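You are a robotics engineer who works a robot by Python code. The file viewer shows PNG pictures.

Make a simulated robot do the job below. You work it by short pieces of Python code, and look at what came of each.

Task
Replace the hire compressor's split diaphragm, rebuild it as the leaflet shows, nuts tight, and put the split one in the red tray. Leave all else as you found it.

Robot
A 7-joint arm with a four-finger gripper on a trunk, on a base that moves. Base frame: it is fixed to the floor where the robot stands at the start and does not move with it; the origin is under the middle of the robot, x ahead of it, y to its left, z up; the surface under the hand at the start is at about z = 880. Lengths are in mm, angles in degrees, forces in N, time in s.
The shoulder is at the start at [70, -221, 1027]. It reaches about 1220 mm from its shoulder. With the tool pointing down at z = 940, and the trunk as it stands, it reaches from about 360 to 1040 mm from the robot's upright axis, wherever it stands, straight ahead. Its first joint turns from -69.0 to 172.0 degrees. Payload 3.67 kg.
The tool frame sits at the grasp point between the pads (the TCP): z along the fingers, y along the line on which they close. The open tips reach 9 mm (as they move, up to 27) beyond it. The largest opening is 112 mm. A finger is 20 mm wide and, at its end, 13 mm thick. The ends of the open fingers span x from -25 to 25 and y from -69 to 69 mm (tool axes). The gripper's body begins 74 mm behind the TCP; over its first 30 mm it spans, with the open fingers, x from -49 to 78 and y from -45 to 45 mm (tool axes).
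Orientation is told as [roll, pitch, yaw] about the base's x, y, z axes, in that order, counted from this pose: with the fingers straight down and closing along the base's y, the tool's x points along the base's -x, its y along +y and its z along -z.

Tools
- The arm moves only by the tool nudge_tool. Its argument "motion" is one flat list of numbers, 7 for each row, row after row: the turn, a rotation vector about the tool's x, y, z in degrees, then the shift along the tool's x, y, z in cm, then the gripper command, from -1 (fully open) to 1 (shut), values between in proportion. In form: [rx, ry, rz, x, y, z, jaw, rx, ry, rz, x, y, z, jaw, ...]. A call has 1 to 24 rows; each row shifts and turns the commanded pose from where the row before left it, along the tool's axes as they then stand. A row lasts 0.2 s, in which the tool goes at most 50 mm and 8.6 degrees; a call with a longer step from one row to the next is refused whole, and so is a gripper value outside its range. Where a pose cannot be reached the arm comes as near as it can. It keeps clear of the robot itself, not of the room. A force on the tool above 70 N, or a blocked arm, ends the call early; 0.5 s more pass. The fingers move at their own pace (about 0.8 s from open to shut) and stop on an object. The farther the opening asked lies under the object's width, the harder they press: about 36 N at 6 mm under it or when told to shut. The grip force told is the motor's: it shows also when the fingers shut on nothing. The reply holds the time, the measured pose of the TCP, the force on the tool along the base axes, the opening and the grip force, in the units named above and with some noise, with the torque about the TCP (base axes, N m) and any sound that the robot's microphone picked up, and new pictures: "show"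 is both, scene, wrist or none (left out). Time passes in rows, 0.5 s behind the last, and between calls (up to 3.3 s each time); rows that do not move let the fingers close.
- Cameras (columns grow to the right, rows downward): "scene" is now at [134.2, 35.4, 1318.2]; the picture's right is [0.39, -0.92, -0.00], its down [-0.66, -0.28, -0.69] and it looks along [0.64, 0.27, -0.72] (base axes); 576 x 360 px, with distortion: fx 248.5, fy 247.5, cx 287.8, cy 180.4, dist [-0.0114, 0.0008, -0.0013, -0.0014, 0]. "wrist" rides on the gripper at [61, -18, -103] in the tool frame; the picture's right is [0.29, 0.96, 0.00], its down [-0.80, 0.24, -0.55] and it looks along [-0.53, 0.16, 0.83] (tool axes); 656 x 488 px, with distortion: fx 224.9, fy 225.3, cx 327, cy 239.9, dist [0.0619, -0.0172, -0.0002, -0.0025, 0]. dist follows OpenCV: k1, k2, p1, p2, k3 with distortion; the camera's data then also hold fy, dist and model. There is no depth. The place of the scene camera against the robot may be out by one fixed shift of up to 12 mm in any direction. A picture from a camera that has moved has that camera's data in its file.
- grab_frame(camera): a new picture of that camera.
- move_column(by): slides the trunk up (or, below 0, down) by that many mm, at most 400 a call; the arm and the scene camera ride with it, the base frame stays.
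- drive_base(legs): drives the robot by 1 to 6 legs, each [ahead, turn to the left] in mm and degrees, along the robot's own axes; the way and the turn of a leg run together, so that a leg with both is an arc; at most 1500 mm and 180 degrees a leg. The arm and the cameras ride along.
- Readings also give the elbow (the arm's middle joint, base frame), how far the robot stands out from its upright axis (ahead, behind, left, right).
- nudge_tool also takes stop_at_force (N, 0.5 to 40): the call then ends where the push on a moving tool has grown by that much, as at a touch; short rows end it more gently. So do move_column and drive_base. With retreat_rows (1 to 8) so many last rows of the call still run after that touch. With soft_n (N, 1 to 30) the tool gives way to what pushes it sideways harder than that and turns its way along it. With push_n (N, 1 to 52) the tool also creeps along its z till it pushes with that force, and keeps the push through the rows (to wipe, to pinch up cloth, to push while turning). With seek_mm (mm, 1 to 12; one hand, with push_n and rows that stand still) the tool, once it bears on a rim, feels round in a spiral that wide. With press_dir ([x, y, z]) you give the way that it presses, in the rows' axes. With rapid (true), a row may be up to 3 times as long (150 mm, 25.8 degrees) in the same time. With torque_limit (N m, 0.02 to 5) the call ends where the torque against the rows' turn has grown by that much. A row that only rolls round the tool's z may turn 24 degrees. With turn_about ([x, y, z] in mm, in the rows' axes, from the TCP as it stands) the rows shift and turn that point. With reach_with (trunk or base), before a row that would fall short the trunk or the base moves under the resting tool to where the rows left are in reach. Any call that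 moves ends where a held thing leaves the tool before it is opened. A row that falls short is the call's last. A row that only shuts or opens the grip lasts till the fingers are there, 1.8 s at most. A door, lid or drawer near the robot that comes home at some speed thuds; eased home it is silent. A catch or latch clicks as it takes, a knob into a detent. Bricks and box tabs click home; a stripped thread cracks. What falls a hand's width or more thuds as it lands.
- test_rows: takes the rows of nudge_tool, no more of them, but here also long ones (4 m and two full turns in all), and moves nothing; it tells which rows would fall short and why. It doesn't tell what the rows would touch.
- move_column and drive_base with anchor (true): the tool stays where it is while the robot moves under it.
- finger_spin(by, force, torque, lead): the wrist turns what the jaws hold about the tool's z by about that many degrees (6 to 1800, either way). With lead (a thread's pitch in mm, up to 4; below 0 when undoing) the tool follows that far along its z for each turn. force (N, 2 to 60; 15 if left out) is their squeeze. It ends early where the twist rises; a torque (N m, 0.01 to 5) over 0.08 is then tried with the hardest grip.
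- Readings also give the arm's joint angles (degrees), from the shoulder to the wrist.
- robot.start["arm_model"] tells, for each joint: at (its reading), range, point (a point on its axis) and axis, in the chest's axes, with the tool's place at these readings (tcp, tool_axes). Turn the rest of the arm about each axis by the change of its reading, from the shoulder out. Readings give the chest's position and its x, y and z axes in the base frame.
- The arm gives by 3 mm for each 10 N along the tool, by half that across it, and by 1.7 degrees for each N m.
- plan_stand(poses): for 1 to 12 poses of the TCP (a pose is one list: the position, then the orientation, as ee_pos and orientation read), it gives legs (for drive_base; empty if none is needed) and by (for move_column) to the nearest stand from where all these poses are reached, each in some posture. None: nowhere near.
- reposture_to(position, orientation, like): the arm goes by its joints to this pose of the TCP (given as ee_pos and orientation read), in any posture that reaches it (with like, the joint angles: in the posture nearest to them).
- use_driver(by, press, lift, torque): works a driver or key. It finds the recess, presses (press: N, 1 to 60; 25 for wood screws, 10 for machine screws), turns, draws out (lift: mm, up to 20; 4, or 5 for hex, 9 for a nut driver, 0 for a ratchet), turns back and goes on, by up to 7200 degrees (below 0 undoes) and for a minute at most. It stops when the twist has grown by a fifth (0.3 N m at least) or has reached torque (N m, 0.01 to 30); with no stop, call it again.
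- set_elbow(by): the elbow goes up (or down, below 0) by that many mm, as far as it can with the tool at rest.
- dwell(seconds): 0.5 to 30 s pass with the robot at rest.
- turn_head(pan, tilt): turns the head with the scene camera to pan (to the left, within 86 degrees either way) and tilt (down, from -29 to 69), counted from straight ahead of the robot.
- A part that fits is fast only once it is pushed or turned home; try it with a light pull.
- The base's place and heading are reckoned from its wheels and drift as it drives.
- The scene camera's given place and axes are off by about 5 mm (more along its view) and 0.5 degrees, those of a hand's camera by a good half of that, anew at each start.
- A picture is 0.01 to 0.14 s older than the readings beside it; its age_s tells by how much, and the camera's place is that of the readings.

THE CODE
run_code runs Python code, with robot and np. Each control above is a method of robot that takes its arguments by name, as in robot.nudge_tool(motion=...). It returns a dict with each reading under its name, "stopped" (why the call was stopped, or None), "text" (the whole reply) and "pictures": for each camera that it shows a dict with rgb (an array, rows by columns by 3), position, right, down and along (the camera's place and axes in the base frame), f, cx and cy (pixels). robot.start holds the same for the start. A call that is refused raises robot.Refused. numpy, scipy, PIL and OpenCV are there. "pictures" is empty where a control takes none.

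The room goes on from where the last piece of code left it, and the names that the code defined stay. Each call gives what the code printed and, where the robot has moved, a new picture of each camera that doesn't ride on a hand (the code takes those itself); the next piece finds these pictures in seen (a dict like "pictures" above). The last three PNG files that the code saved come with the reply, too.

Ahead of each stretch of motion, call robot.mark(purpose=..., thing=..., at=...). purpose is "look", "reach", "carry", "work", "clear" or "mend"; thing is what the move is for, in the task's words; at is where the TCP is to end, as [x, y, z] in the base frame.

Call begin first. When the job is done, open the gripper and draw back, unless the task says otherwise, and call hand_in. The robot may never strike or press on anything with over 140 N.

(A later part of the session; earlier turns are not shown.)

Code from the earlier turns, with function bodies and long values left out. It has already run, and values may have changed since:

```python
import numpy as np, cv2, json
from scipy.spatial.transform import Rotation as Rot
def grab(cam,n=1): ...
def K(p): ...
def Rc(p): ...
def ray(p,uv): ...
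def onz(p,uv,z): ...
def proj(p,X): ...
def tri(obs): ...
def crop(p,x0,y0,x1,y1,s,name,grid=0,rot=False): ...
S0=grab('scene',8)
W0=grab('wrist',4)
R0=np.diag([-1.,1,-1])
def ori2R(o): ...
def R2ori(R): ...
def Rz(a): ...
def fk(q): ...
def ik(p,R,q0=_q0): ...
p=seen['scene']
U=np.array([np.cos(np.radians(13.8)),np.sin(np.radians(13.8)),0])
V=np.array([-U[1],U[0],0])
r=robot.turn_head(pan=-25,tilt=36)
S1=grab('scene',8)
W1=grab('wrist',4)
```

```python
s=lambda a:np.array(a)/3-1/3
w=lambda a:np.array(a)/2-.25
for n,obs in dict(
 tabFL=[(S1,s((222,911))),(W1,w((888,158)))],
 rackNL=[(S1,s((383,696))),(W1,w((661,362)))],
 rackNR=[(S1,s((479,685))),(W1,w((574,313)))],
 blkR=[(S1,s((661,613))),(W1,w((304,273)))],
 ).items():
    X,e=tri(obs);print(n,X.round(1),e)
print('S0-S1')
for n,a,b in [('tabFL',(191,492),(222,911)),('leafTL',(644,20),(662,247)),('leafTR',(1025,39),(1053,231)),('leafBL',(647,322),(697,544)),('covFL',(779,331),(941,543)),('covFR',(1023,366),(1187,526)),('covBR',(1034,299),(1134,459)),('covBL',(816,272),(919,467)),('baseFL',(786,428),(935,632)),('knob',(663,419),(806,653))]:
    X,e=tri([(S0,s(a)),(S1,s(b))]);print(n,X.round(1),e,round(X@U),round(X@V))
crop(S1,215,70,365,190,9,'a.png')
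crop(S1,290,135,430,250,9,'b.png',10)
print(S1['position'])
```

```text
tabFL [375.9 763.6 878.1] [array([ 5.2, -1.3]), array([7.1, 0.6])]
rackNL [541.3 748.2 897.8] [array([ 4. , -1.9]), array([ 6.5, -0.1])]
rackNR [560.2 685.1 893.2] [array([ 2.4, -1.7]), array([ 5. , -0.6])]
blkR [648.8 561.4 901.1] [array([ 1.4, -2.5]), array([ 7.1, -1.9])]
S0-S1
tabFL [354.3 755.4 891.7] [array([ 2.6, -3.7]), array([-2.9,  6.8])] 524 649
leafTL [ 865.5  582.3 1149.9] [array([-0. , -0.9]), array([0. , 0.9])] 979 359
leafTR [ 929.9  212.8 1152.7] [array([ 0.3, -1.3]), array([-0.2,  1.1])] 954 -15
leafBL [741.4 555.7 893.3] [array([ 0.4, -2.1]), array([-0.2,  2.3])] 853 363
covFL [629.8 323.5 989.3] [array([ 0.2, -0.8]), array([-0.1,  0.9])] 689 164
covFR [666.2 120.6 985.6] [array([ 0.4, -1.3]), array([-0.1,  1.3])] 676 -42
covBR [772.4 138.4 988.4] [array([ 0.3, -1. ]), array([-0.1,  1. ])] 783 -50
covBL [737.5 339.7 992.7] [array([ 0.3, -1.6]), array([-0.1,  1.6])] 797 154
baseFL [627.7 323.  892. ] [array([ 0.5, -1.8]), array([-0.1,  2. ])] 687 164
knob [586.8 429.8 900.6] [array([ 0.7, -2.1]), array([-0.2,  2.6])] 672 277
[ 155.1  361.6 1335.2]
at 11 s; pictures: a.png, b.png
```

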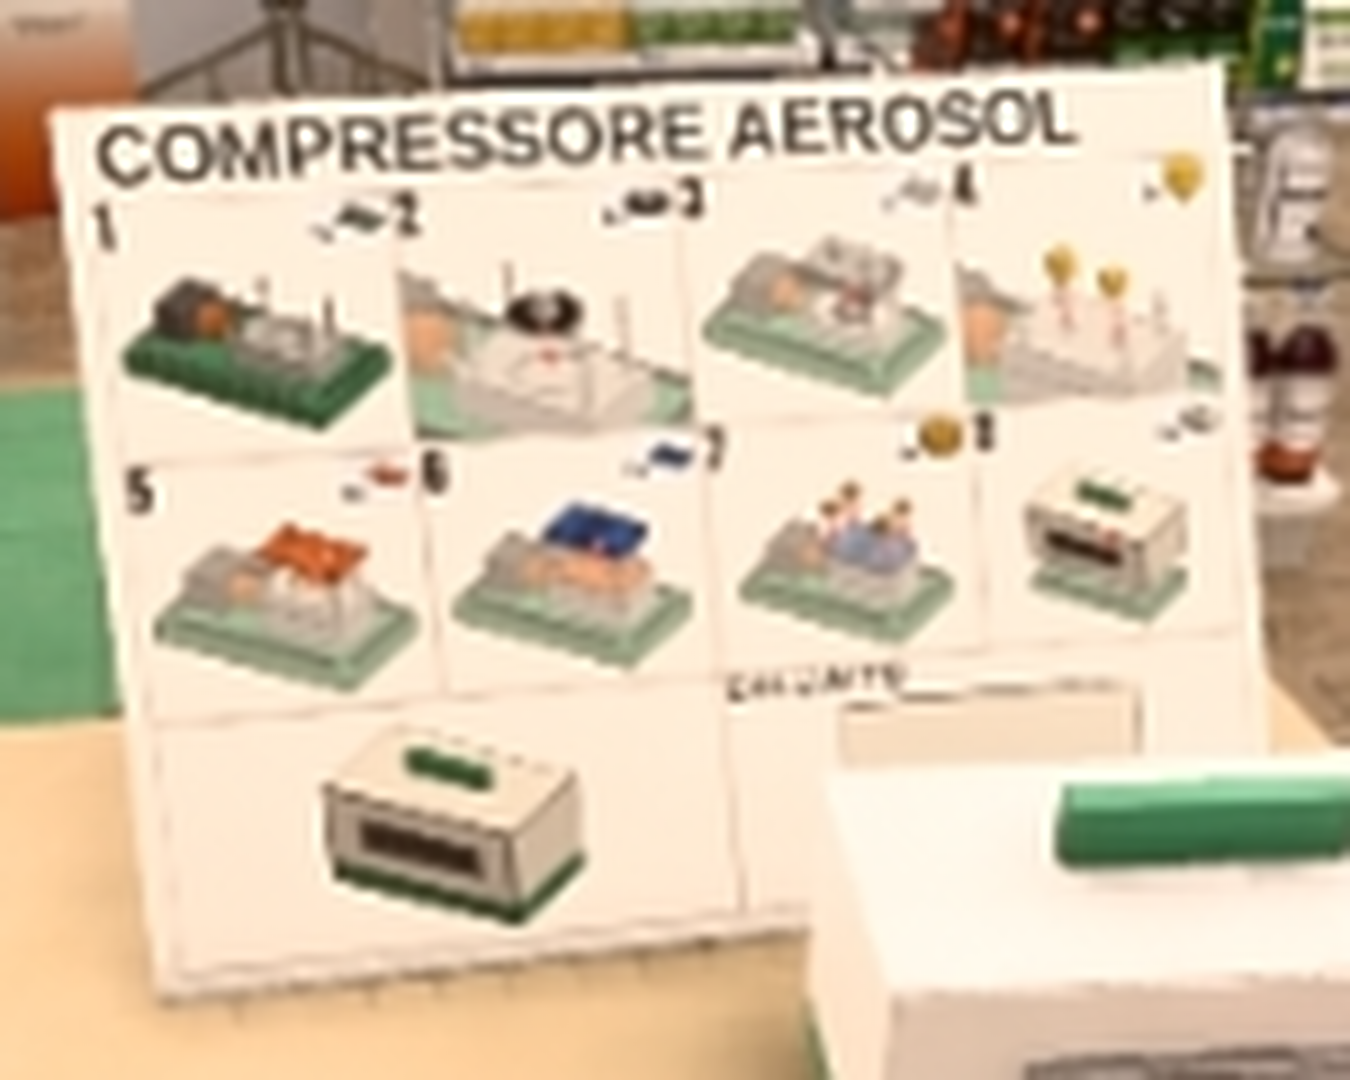

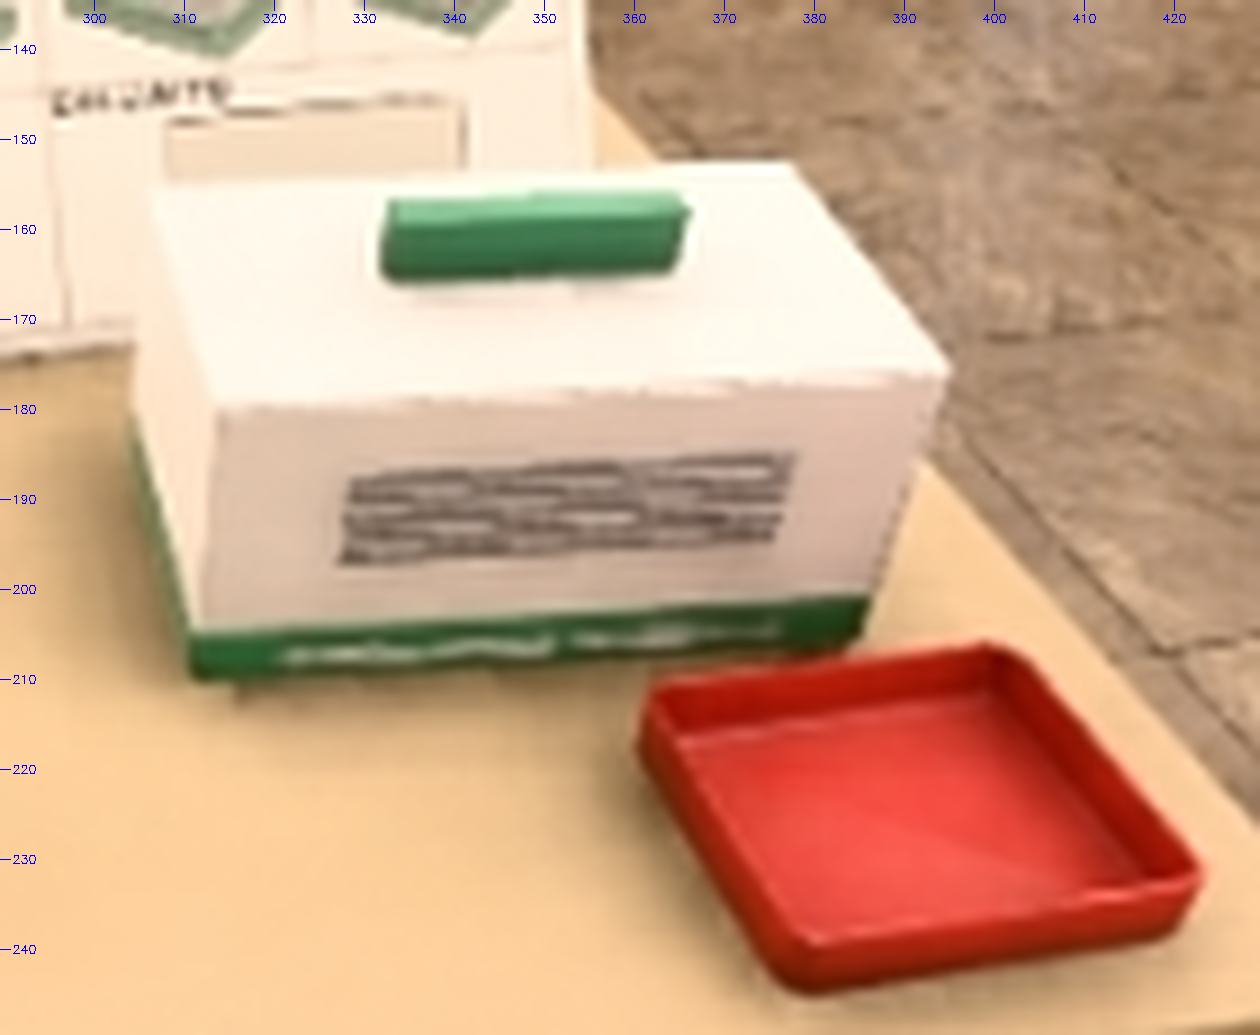

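```python
# hand-eye from readings
def toolpose(r): return np.array(r['ee_pos'],float),ori2R(r['orientation'])
r=robot.grab_frame(camera='wrist'); print(r.keys())
WP=r['pictures']['wrist']
CAMt=np.array([61,-18,-103.]);
_p,_R=toolpose(robot.start); CAMR=_R.T@Rc(W0); print(_R.T@(W0['position']-_p),CAMR.round(3))
def wcam(p,R):
    d={k:W0[k] for k in('f','fy','cx','cy','dist')};M=R@CAMR
    d.update(position=p+R@CAMt,right=M[:,0],down=M[:,1],along=M[:,2]);return d
BL=np.array([752,560,880.]);TL=np.array([880,588,1145.]);TR=np.array([946,212,1145.])
eh=(TR-TL);ev=(BL-TL);nL=np.cross(eh,ev);nL/=np.linalg.norm(nL);nL*=np.sign(nL[2]);print(nL)
def LP(a,b): return TL+a*eh+b*ev
def lookpose(a,b,th,d,off):
    R=Rz(-7)@R0; ax=(R@CAMR)[:,0]; R=Rot.from_rotvec(-ax*np.radians(th)).as_matrix()@R
    M=R@CAMR; dr=M@np.array([0,-np.sin(np.radians(off)),np.cos(np.radians(off))])
    C=LP(a,b)-dr*d/(-dr@nL)
    return C-R@CAMt,R
for th in(35,45,55):
  for a in(.27,.73):
    p,R=lookpose(a,.38,th,175,33);c=wcam(p,R)
    tips=np.array([p+R@np.array([x,y,9]) for x in(-25,25) for y in(-69,69)])
    print(th,p.round(),R2ori(R).round(),'cam',c['position'].round(),'tipclear',((tips-TL)@nL).min().round(),tips[:,2].min().round(),proj(c,[LP(a-.25,.1),LP(a+.25,.1),LP(a-.25,.66),LP(a+.25,.66)]).round().tolist())
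```

```text
dict_keys(['stopped', 'text', 'taken', 'pictures'])
[  62.87040815  -16.83013522 -102.92953088] [[ 0.292 -0.796 -0.531]
 [ 0.956  0.244  0.16 ]
 [ 0.002 -0.554  0.832]]
[-0.88306304 -0.15500575  0.44291408]
35 [ 845.  475. 1157.] [ 12. -33. -10.] cam [ 735.  456. 1205.] tipclear 25.0 1125.0 [[454.0, 206.0], [202.0, 206.0], [466.0, -44.0], [181.0, -46.0]]
35 [ 875.  302. 1157.] [ 12. -33. -10.] cam [ 766.  283. 1205.] tipclear 25.0 1125.0 [[454.0, 206.0], [202.0, 206.0], [466.0, -44.0], [181.0, -46.0]]
45 [ 836.  473. 1145.] [ 16. -43. -13.] cam [ 719.  453. 1173.] tipclear 34.0 1108.0 [[453.0, 214.0], [204.0, 213.0], [492.0, -80.0], [153.0, -82.0]]
45 [ 866.  300. 1145.] [ 16. -43. -13.] cam [ 750.  280. 1173.] tipclear 34.0 1108.0 [[453.0, 214.0], [204.0, 213.0], [492.0, -80.0], [153.0, -82.0]]
55 [ 824.  471. 1137.] [ 23. -52. -18.] cam [ 705.  451. 1144.] tipclear 48.0 1096.0 [[447.0, 214.0], [209.0, 213.0], [517.0, -110.0], [126.0, -113.0]]
55 [ 855.  298. 1137.] [ 23. -52. -18.] cam [ 736.  278. 1144.] tipclear 48.0 1096.0 [[447.0, 214.0], [209.0, 213.0], [517.0, -110.0], [126.0, -113.0]]
at 11 s; pictures: none, as the robot has not moved
```

```python
from scipy.spatial.transform import Slerp
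class St: pass
st=St(); st.p=np.array([523.3,711.3,1093.9]); st.R=ori2R([0,0,27.6]); st.jaw=-1.; st.last=None
LOG=[]
def upd(r,quiet=False):
    st.last=r; st.p,st.R=toolpose(r); LOG.append({k:v for k,v in r.items() if k!='pictures'})
    if not quiet:
        print('t',r['t'],'pos',r['ee_pos'],'ori',r['orientation'],'F',r['contact_force'],'T',r['wrist_torque'],'gap',r['finger_gap'],'gf',r['gripper_force'],'stop',r['stopped'])
        known=('t:','ee_pos','orientation','contact_force','wrist_torque','finger_gap','gripper_force','joint angles','elbow','trunk travel','robot x','stands out','chest','head pan')
        ex=[l for l in r['text'].split('\n') if not l.startswith(known)]
        if ex: print('   ',ex)
    return r
def gap2jaw(g): return float(np.clip(1-2*g/112.,-1,1))
def Ry_(yaw): return Rz(yaw)@R0
def plan(wps,v=42,w=7.5,blend=40,ease=True,start=None,vend=None):
    """wps: list of (p,R or None,jaw or None). returns list of poses, one per row"""
    p0,Ra,j0=start if start else (st.p,st.R,st.jaw)
    P=[np.array(p0,float)];Rs=[Ra];J=[j0]
    for wp in wps:
        P.append(np.array(wp[0],float));Rs.append(Rs[-1] if len(wp)<2 or wp[1] is None else wp[1]);J.append(J[-1] if len(wp)<3 or wp[2] is None else wp[2])
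    n=len(P);sl=Slerp(range(n),Rot.from_matrix(np.array(Rs)));P=np.array(P)
    L=np.linalg.norm(np.diff(P,axis=0),axis=1)
    ts=np.linspace(0,n-1,200*(n-1)+1)
    pp=np.stack([np.interp(ts,range(n),P[:,k]) for k in range(3)],1)
    for i in range(1,n-1):
        b=min(blend,.5*L[i-1],.5*L[i])
        if b<1: continue
        t0=i-b/L[i-1];t1=i+b/L[i];A=P[i]+(P[i-1]-P[i])*b/L[i-1];B=P[i]+(P[i+1]-P[i])*b/L[i]
        m=(ts>=t0)&(ts<=t1);u=np.interp(ts[m],[t0,i,t1],[0,.5,1])[:,None];pp[m]=(1-u)**2*A+2*u*(1-u)*P[i]+u*u*B
    rr=sl(ts);dp=np.linalg.norm(np.diff(pp,axis=0),axis=1);da=np.degrees((rr[:-1].inv()*rr[1:]).magnitude())
    c=np.r_[0,np.cumsum(np.maximum(np.maximum(dp/v,da/w),1e-9))];tot=c[-1]
    N=max(1,int(np.ceil(tot-1e-6)))
    prof=np.ones(N)
    while ease:
        prof=np.ones(N)
        if N>=2: prof[-1]=.3 
        if N>=3: prof[0]=.5
        if N>=4: prof[-2]=.65
        if prof.sum()>=tot: break
        N+=1
    cs=np.cumsum(prof)/prof.sum()*tot;tt=np.clip(np.interp(cs,c,ts),0,n-1)
    return [(np.array([np.interp(t,ts,pp[:,k]) for k in range(3)]),sl(t).as_matrix(),float(np.interp(t,range(n),J))) for t in tt]
def torows(poses,start=None):
    p,R=(st.p,st.R) if start is None else start[:2];rows=[]
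    for q,Q,j in poses:
        rows.append(list(np.degrees(Rot.from_matrix(R.T@Q).as_rotvec()))+list(R.T@(q-p)/10)+[j]);p,R=q,Q
    return rows
def flat(rows): return [round(float(x),4) for r_ in rows for x in r_]
def run(rows,quiet=False,**kw):
    for i in range(0,len(rows),24):
        r=robot.nudge_tool(motion=flat(rows[i:i+24]),**kw);st.jaw=rows[i:i+24][-1][6];upd(r,quiet)
        if r['stopped']: print('STOPPED',r['stopped']);break
    return r
def go(wps,v=42,w=7.5,blend=40,ease=True,hold=0,quiet=False,**kw):
    rows=torows(plan(wps,v,w,blend,ease));rows+=[[0]*6+[rows[-1][6]]]*hold
    return run(rows,quiet,**kw)
def test(wps,v=42,w=7.5,blend=40):
    rows=torows(plan(wps,v,w,blend));print(len(rows),robot.test_rows(motion=flat(rows[:24]))['text'])
pL1,RL1=lookpose(.27,.38,35,212,27);pL2,RL2=lookpose(.73,.38,35,212,27)
c=wcam(pL1,RL1);tips=np.array([pL1+RL1@np.array([x,y,9]) for x in(-25,25) for y in(-69,69)])
print(pL1.round(),pL2.round(),((tips-TL)@nL).min(),proj(c,[LP(.02,.1),LP(.52,.1),LP(.02,.66),LP(.52,.66)]).round())
test([(pL1,RL1)])
robot.mark(purpose='look',thing='leaflet',at=pL1.tolist())
r=go([(pL1,RL1)]); print(pL1,R2ori(RL1),r['joint angles'])
WL1=grab('wrist',6); crop(WL1,100,0,560,300,3,'a.png',rot=True)
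```

```text
[ 809.  469. 1167.] [ 839.  296. 1167.] 62.118592519866176 [[431. 217.]
 [225. 217.]
 [439.  17.]
 [210.  15.]]
11 every row is in reach
t 13.6 pos [807.6, 466.9, 1165.8] ori [11.6, -32.9, -10.3] F [-0.2, -0.8, 1.1] T [0.0, -0.01, 0.02] gap 112.2 gf 0.0 stop None
    ["joints allow a turn about the tool's z of: [100.0, -260.0]"]
[ 808.94316712  468.64833136 1167.26925186] [ 11.52245909 -33.27977035 -10.38101666] [169.3, 2.2, 2.8, 106.1, -25.3, -32.4, 53.7]
at 14 s; pictures: scene, a.png
```

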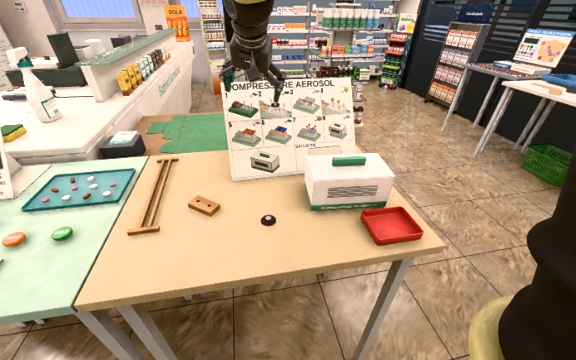

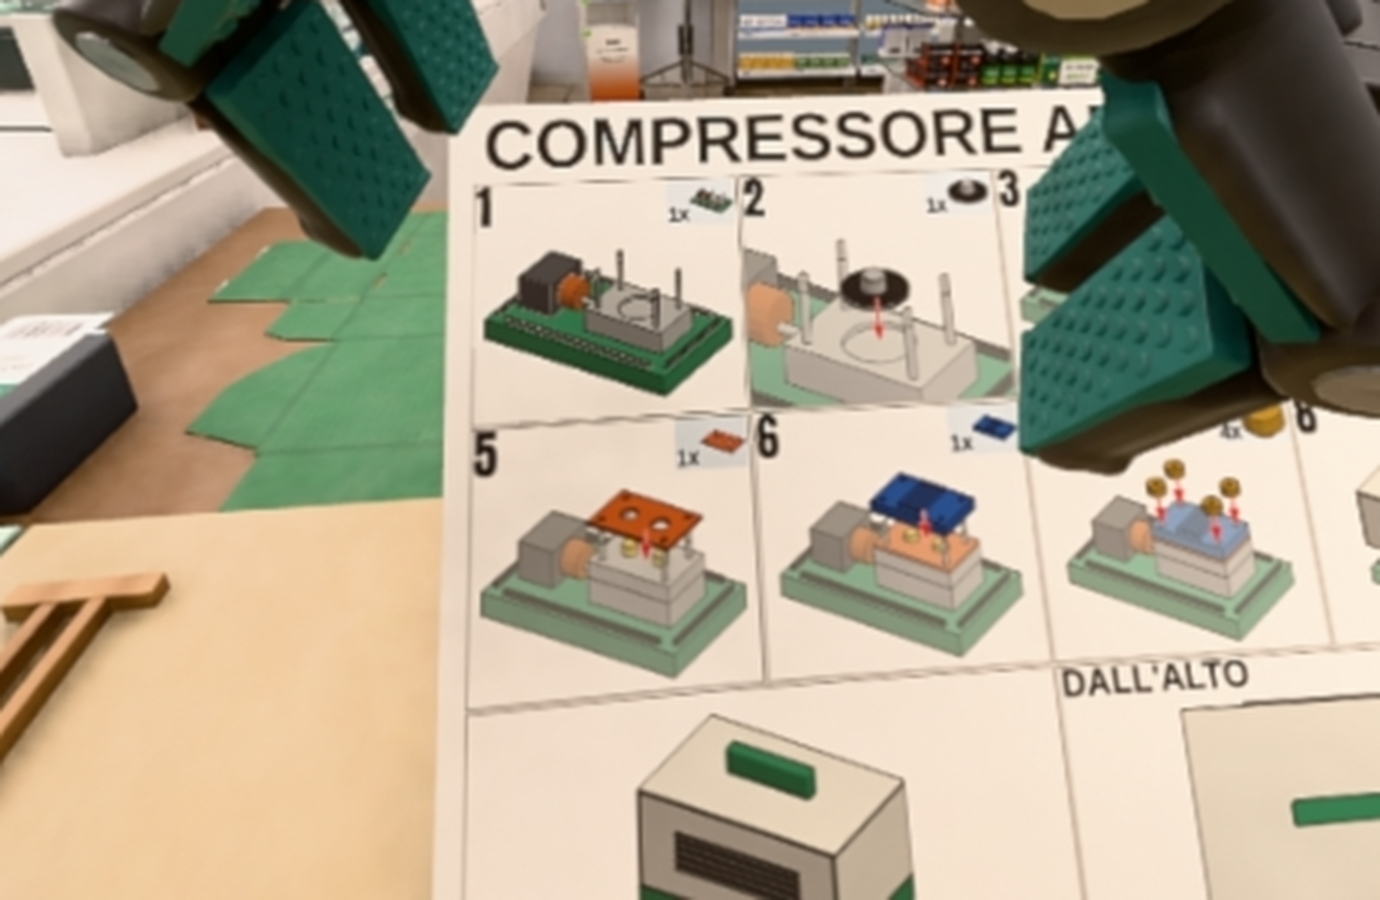

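```python
robot.mark(purpose='look',thing='leaflet',at=pL2.tolist())
pL2b=pL2+np.array([0,0,-8.])
r=go([(pL2b,RL2)]); print(pL2b,r['joint angles'])
WL2=grab('wrist',6); crop(WL2,190,0,480,240,5,'a.png',rot=True)
crop(WL1,150,50,420,250,6,'b.png',rot=True)
```

```text
t 15.5 pos [840.4, 295.9, 1160.2] ori [11.6, -33.4, -10.3] F [0.4, 0.5, -0.2] T [-0.02, 0.03, -0.01] gap 112.2 gf 0.1 stop None
    ["joints allow a turn about the tool's z of: [90.0, -240.0]"]
[ 839.30316712  295.68833136 1159.26925186] [169.7, 47.9, 22.8, 110.3, -77.6, -61.2, 74.0]
at 15 s; pictures: scene, a.png, b.png
```

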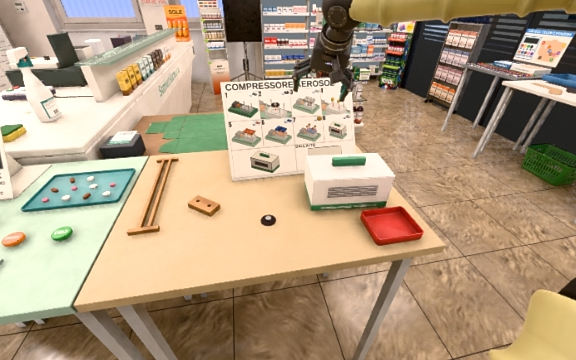

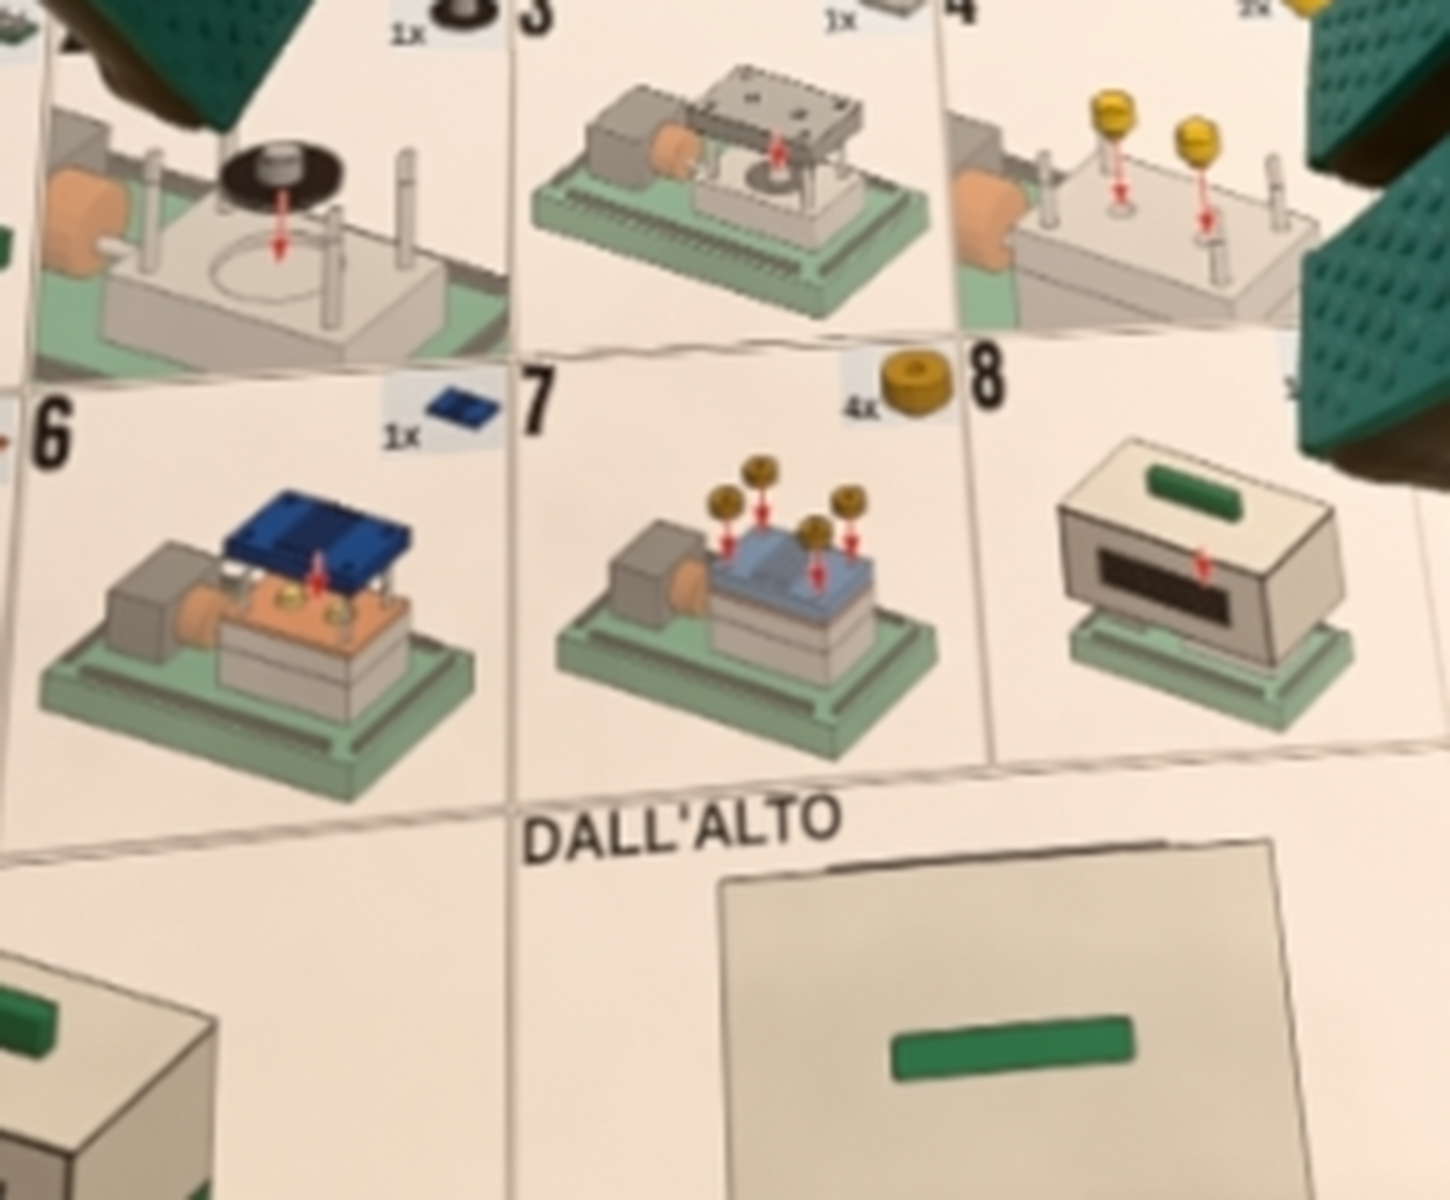

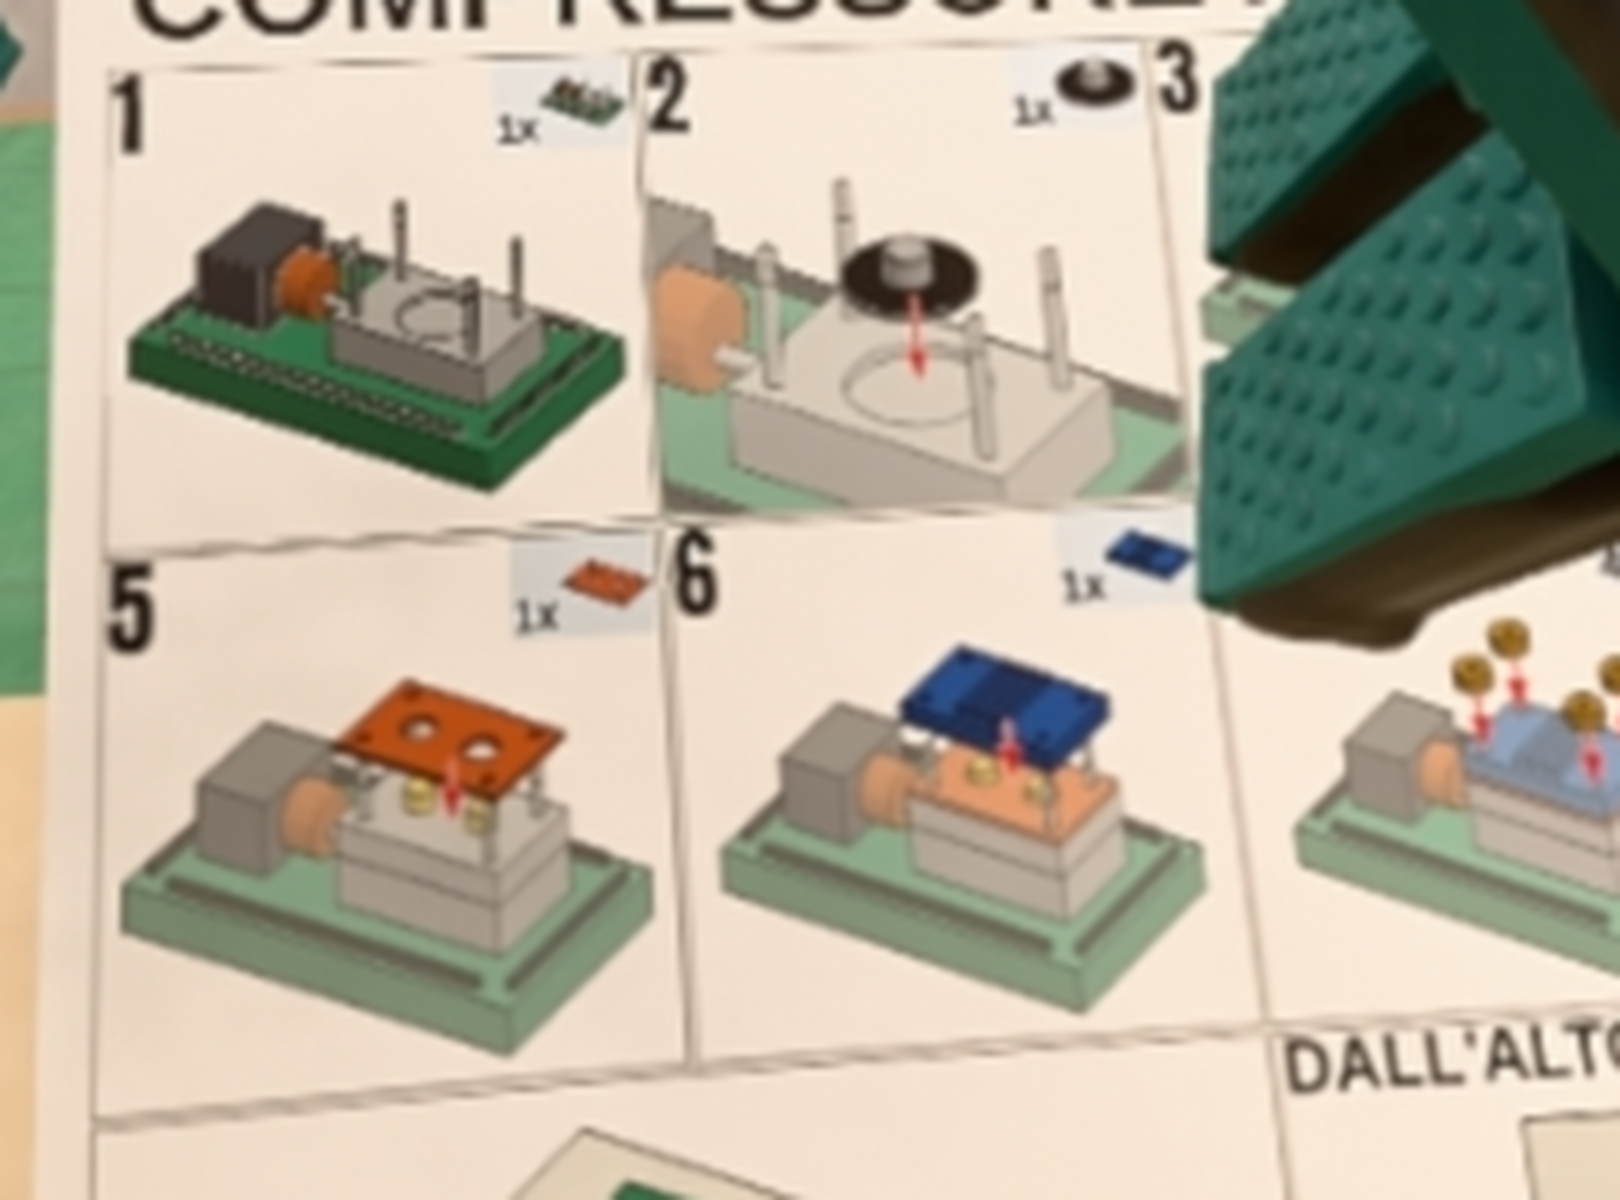

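```python
crop(WL1,0,0,656,340,2,'a.png',20);crop(WL2,0,0,656,340,2,'b.png',20)
crop(WL2,215,170,400,290,8,'c.png',rot=True)
```

```text
at 15 s; pictures: a.png, b.png, c.png
```

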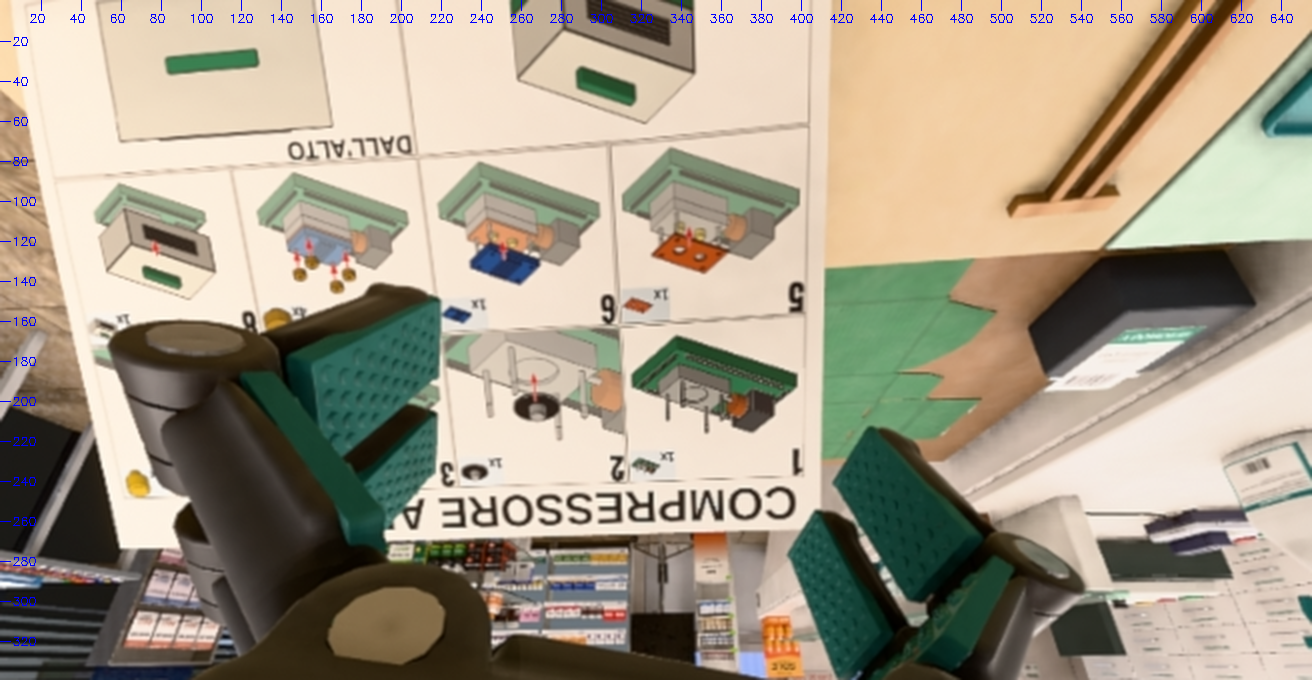

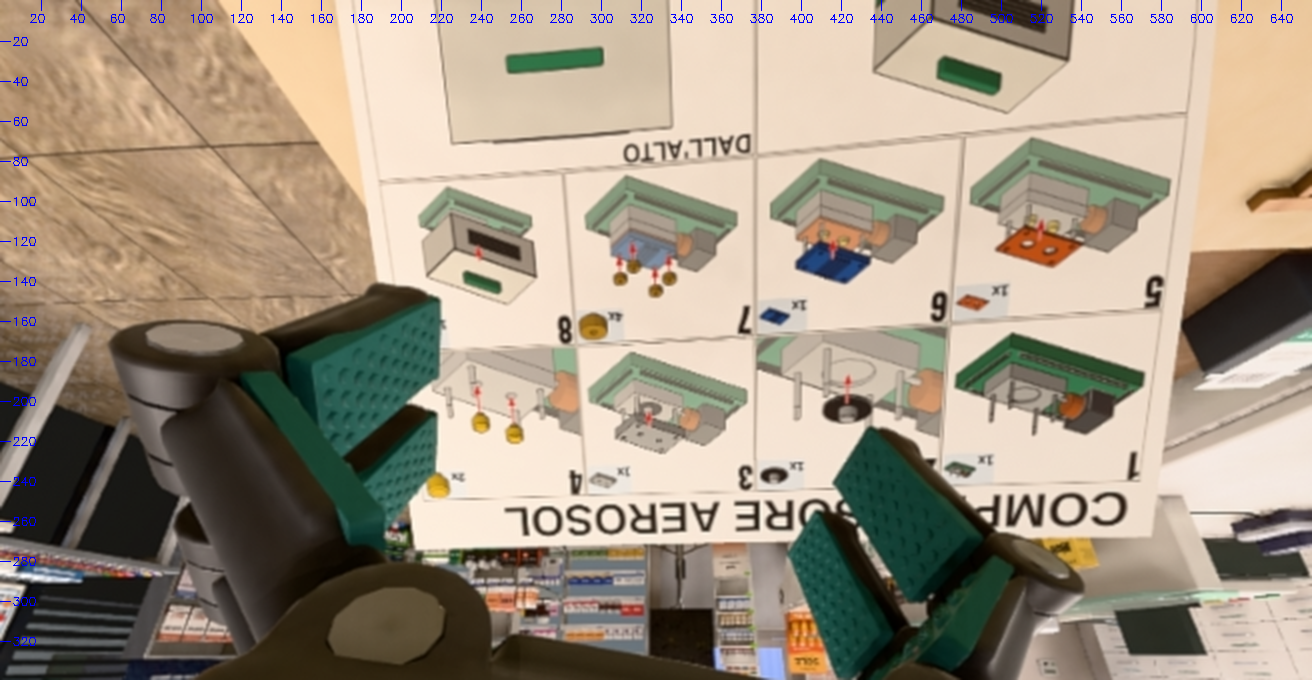

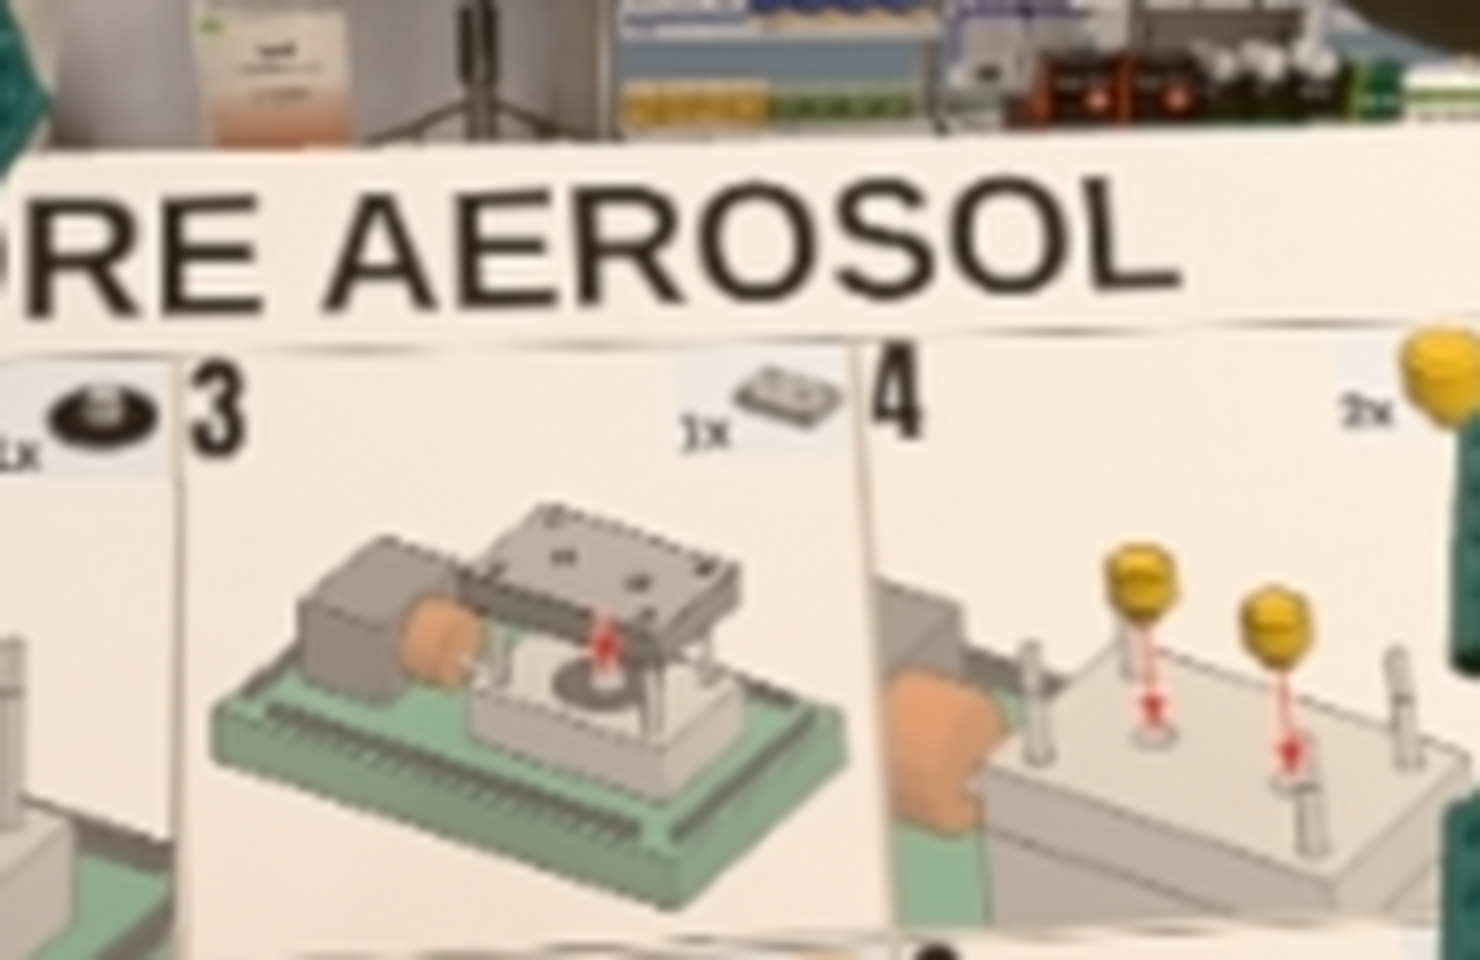

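```python
LPts={}
for n,a,b in [('TL',(820,530),(1150,537)),('g12',(620,326),(950,323)),('g56',(610,144),(963,138)),('g67',(419,157),(756,157)),('g78',(232,169),(563,172)),('gL',(807,124),(1186,113))]:
    X,e=tri([(WL1,w(a)),(WL2,w(b))]);LPts[n]=X;print(n,X.round(1),e,proj(S1,X).round(1))
print('scene obs TL',s((662,247)),'g67',(215+727/9-.5,70+677/9-.5))
for n,uv,z in [('hFL',(332,165.8),982),('hFR',(364.6,164.6),982),('cFL',(313.4,180),982),('cFR',(395,175.3),982),('cBR',(377.5,152.5),982),('cBL',(306,155.3),982),('baseFL',(311,210),884)]:
    print(n,onz(S1,uv,z).round(1))
```

```text
TL [ 929.7  586.1 1144.1] [array([0. , 0.2]), array([-0. , -0.2])] [[225.1  79.2]]
g12 [ 898.   464.6 1042. ] [array([0. , 0.1]), array([ 0. , -0.1])] [[265.8 116.3]]
g56 [856.1 453.9 965.8] [array([0.1, 1.2]), array([ 0.4, -1.2])] [[268.9 144.4]]
g67 [881.  356.3 965.6] [array([0.2, 0.7]), array([ 0.1, -0.8])] [[299.8 141.5]]
g78 [906.5 258.2 965.7] [array([0.1, 0.2]), array([-0. , -0.3])] [[329.6 138.6]]
gL [829.8 549.  966.2] [array([-0.1,  0.6]), array([ 0.3, -0.6])] [[237.4 147.6]]
scene obs TL [220.33333333  82.        ] g67 (295.27777777777777, 144.72222222222223)
hFL [713.  270.7 982. ]
hFR [722.9 183.3 982. ]
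cFL [646.3 322.1 982. ]
cFR [675.7 117.3 982. ]
cBR [790.5 132.8 982. ]
cBL [764.9 338.5 982. ]
baseFL [645.3 322.6 884. ]
at 15 s; pictures: none, as the robot has not moved
```

```python
robot.mark(purpose='reach',thing="cover's handle",at=[738,212,1000])
tp=np.array([738,212,1085.])
test([(tp,Ry_(98),gap2jaw(60))])
r=go([(tp,Ry_(98),gap2jaw(60))]);print(r['joint angles'],r['chest position'])
WH1=grab('wrist',4);crop(WH1,0,0,656,400,2,'a.png',20)
```

```text
17 every row is in reach
t 19.5 pos [737.0, 213.6, 1084.9] ori [-0.3, -0.1, 97.5] F [-0.8, -0.4, 0.4] T [0.01, 0.02, 0.0] gap 59.6 gf 0.0 stop None
    ["joints allow a turn about the tool's z of: [210.0, -140.0]"]
[150.6, 69.2, 51.0, 110.8, -65.9, -100.9, -33.0] [10.8, 333.5, 1026.8]
at 19 s; pictures: scene, a.png
```

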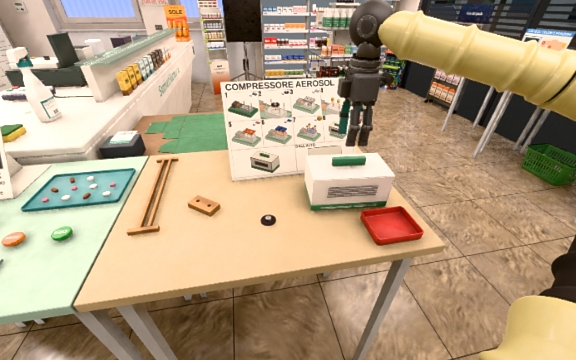

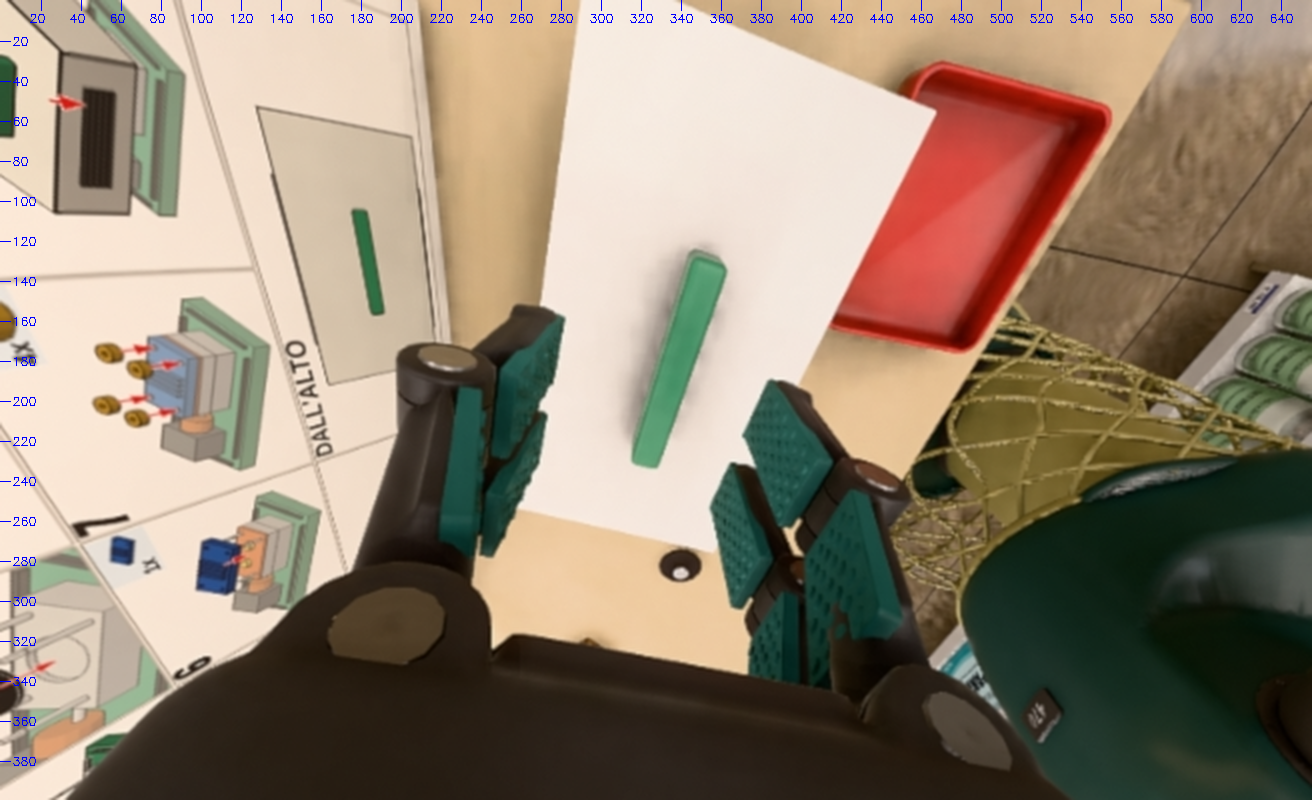

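```python
crop(WH1,290,110,390,250,8,'a.png',10)
for z in (1000,1010):
  P=np.array([onz(WH1,uv,z) for uv in [(345,128),(362.5,133),(327.5,233),(315.5,230.7)]]);print(z,P.round(1),P.mean(0),np.degrees(np.arctan2(*(P[2]+P[3]-P[0]-P[1])[[1,0]])))
S1c=dict(S1);S1c['position']=S1['position']+np.array([0,-14,8])
for n,a,b in [('cFR',(395,175.3),(467.3,55.3)),('knob',s((806,653)),(340,286)),('hTL',(332.8,156.8),(315.5,230.7)),('hTR',(364.5,155.8),(345,128)),('trayFR',(423,231),(553,55)),('tabFR',(443.5,245),(595,1))]:
    print(n,tri([(S1c,np.array(a)),(WH1,np.array(b))]))
```

```text
1000 [[ 741.9  173.5 1000. ]
 [ 728.4  171.1 1000. ]
 [ 716.   262.5 1000. ]
 [ 727.7  264.9 1000. ]] [ 728.49159375  218.01701187 1000.        ] 98.26437344525725
1010 [[ 743.   172.6 1010. ]
 [ 730.2  170.3 1010. ]
 [ 718.5  256.8 1010. ]
 [ 729.6  259.1 1010. ]] [ 730.35635904  214.70413731 1010.        ] 98.26437344525728
cFR (array([683.27704934, 101.1201041 , 984.61360286]), [array([-0.6,  0.1]), array([ 2.1, -2.1])])
knob (array([618.60476192, 420.61677886, 887.08119213]), [array([-0.4, -0.3]), array([ 0.4, -0.5])])
hTL (array([ 728.88374477,  256.91893003, 1009.62540729]), [array([-0.7, -0.5]), array([ 1.7, -1.8])])
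hTR (array([ 741.94461738,  170.86549851, 1006.51257286]), [array([-0.8, -0.2]), array([ 2.2, -2.6])])
trayFR (array([574.822218  ,  45.80807924, 899.22898358]), [array([-0.7,  0.1]), array([ 1.9, -1.5])])
tabFR (array([557.59516905,  -7.37984765, 872.20890075]), [array([ 0.5, -0.1]), array([-1.4,  1.2])])
at 19 s; pictures: a.png
```

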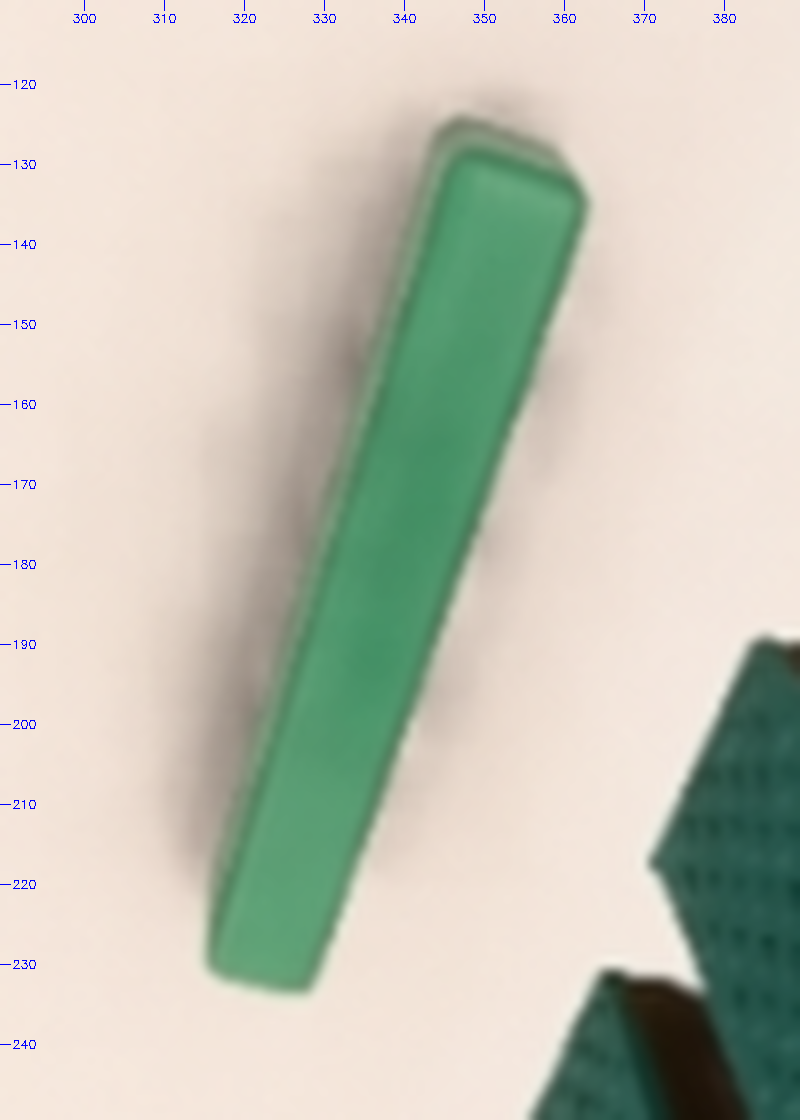

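```python
for P_,r_ in [(W0,robot.start),(WL1,LOG[0]),(WL2,LOG[1]),(WH1,LOG[2])]:
    p_,R_=toolpose(r_);print((R_.T@(P_['position']-p_)).round(2),np.degrees(Rot.from_matrix(CAMR.T@R_.T@Rc(P_)).as_rotvec()).round(2))
crop(W1,160,130,250,260,9,'a.png',10);crop(W1,385,200,475,330,9,'b.png',10);crop(WH1,235,145,425,305,8,'c.png',10)
```

```text
[  62.87  -16.83 -102.93] [ 0. -0.  0.]
[  62.72  -18.42 -103.2 ] [ 0.03 -0.01  0.2 ]
[  61.07  -19.13 -102.51] [-0.04 -0.    0.24]
[  60.37  -19.19 -102.31] [ 0.02 -0.01  0.2 ]
at 19 s; pictures: a.png, b.png, c.png
```

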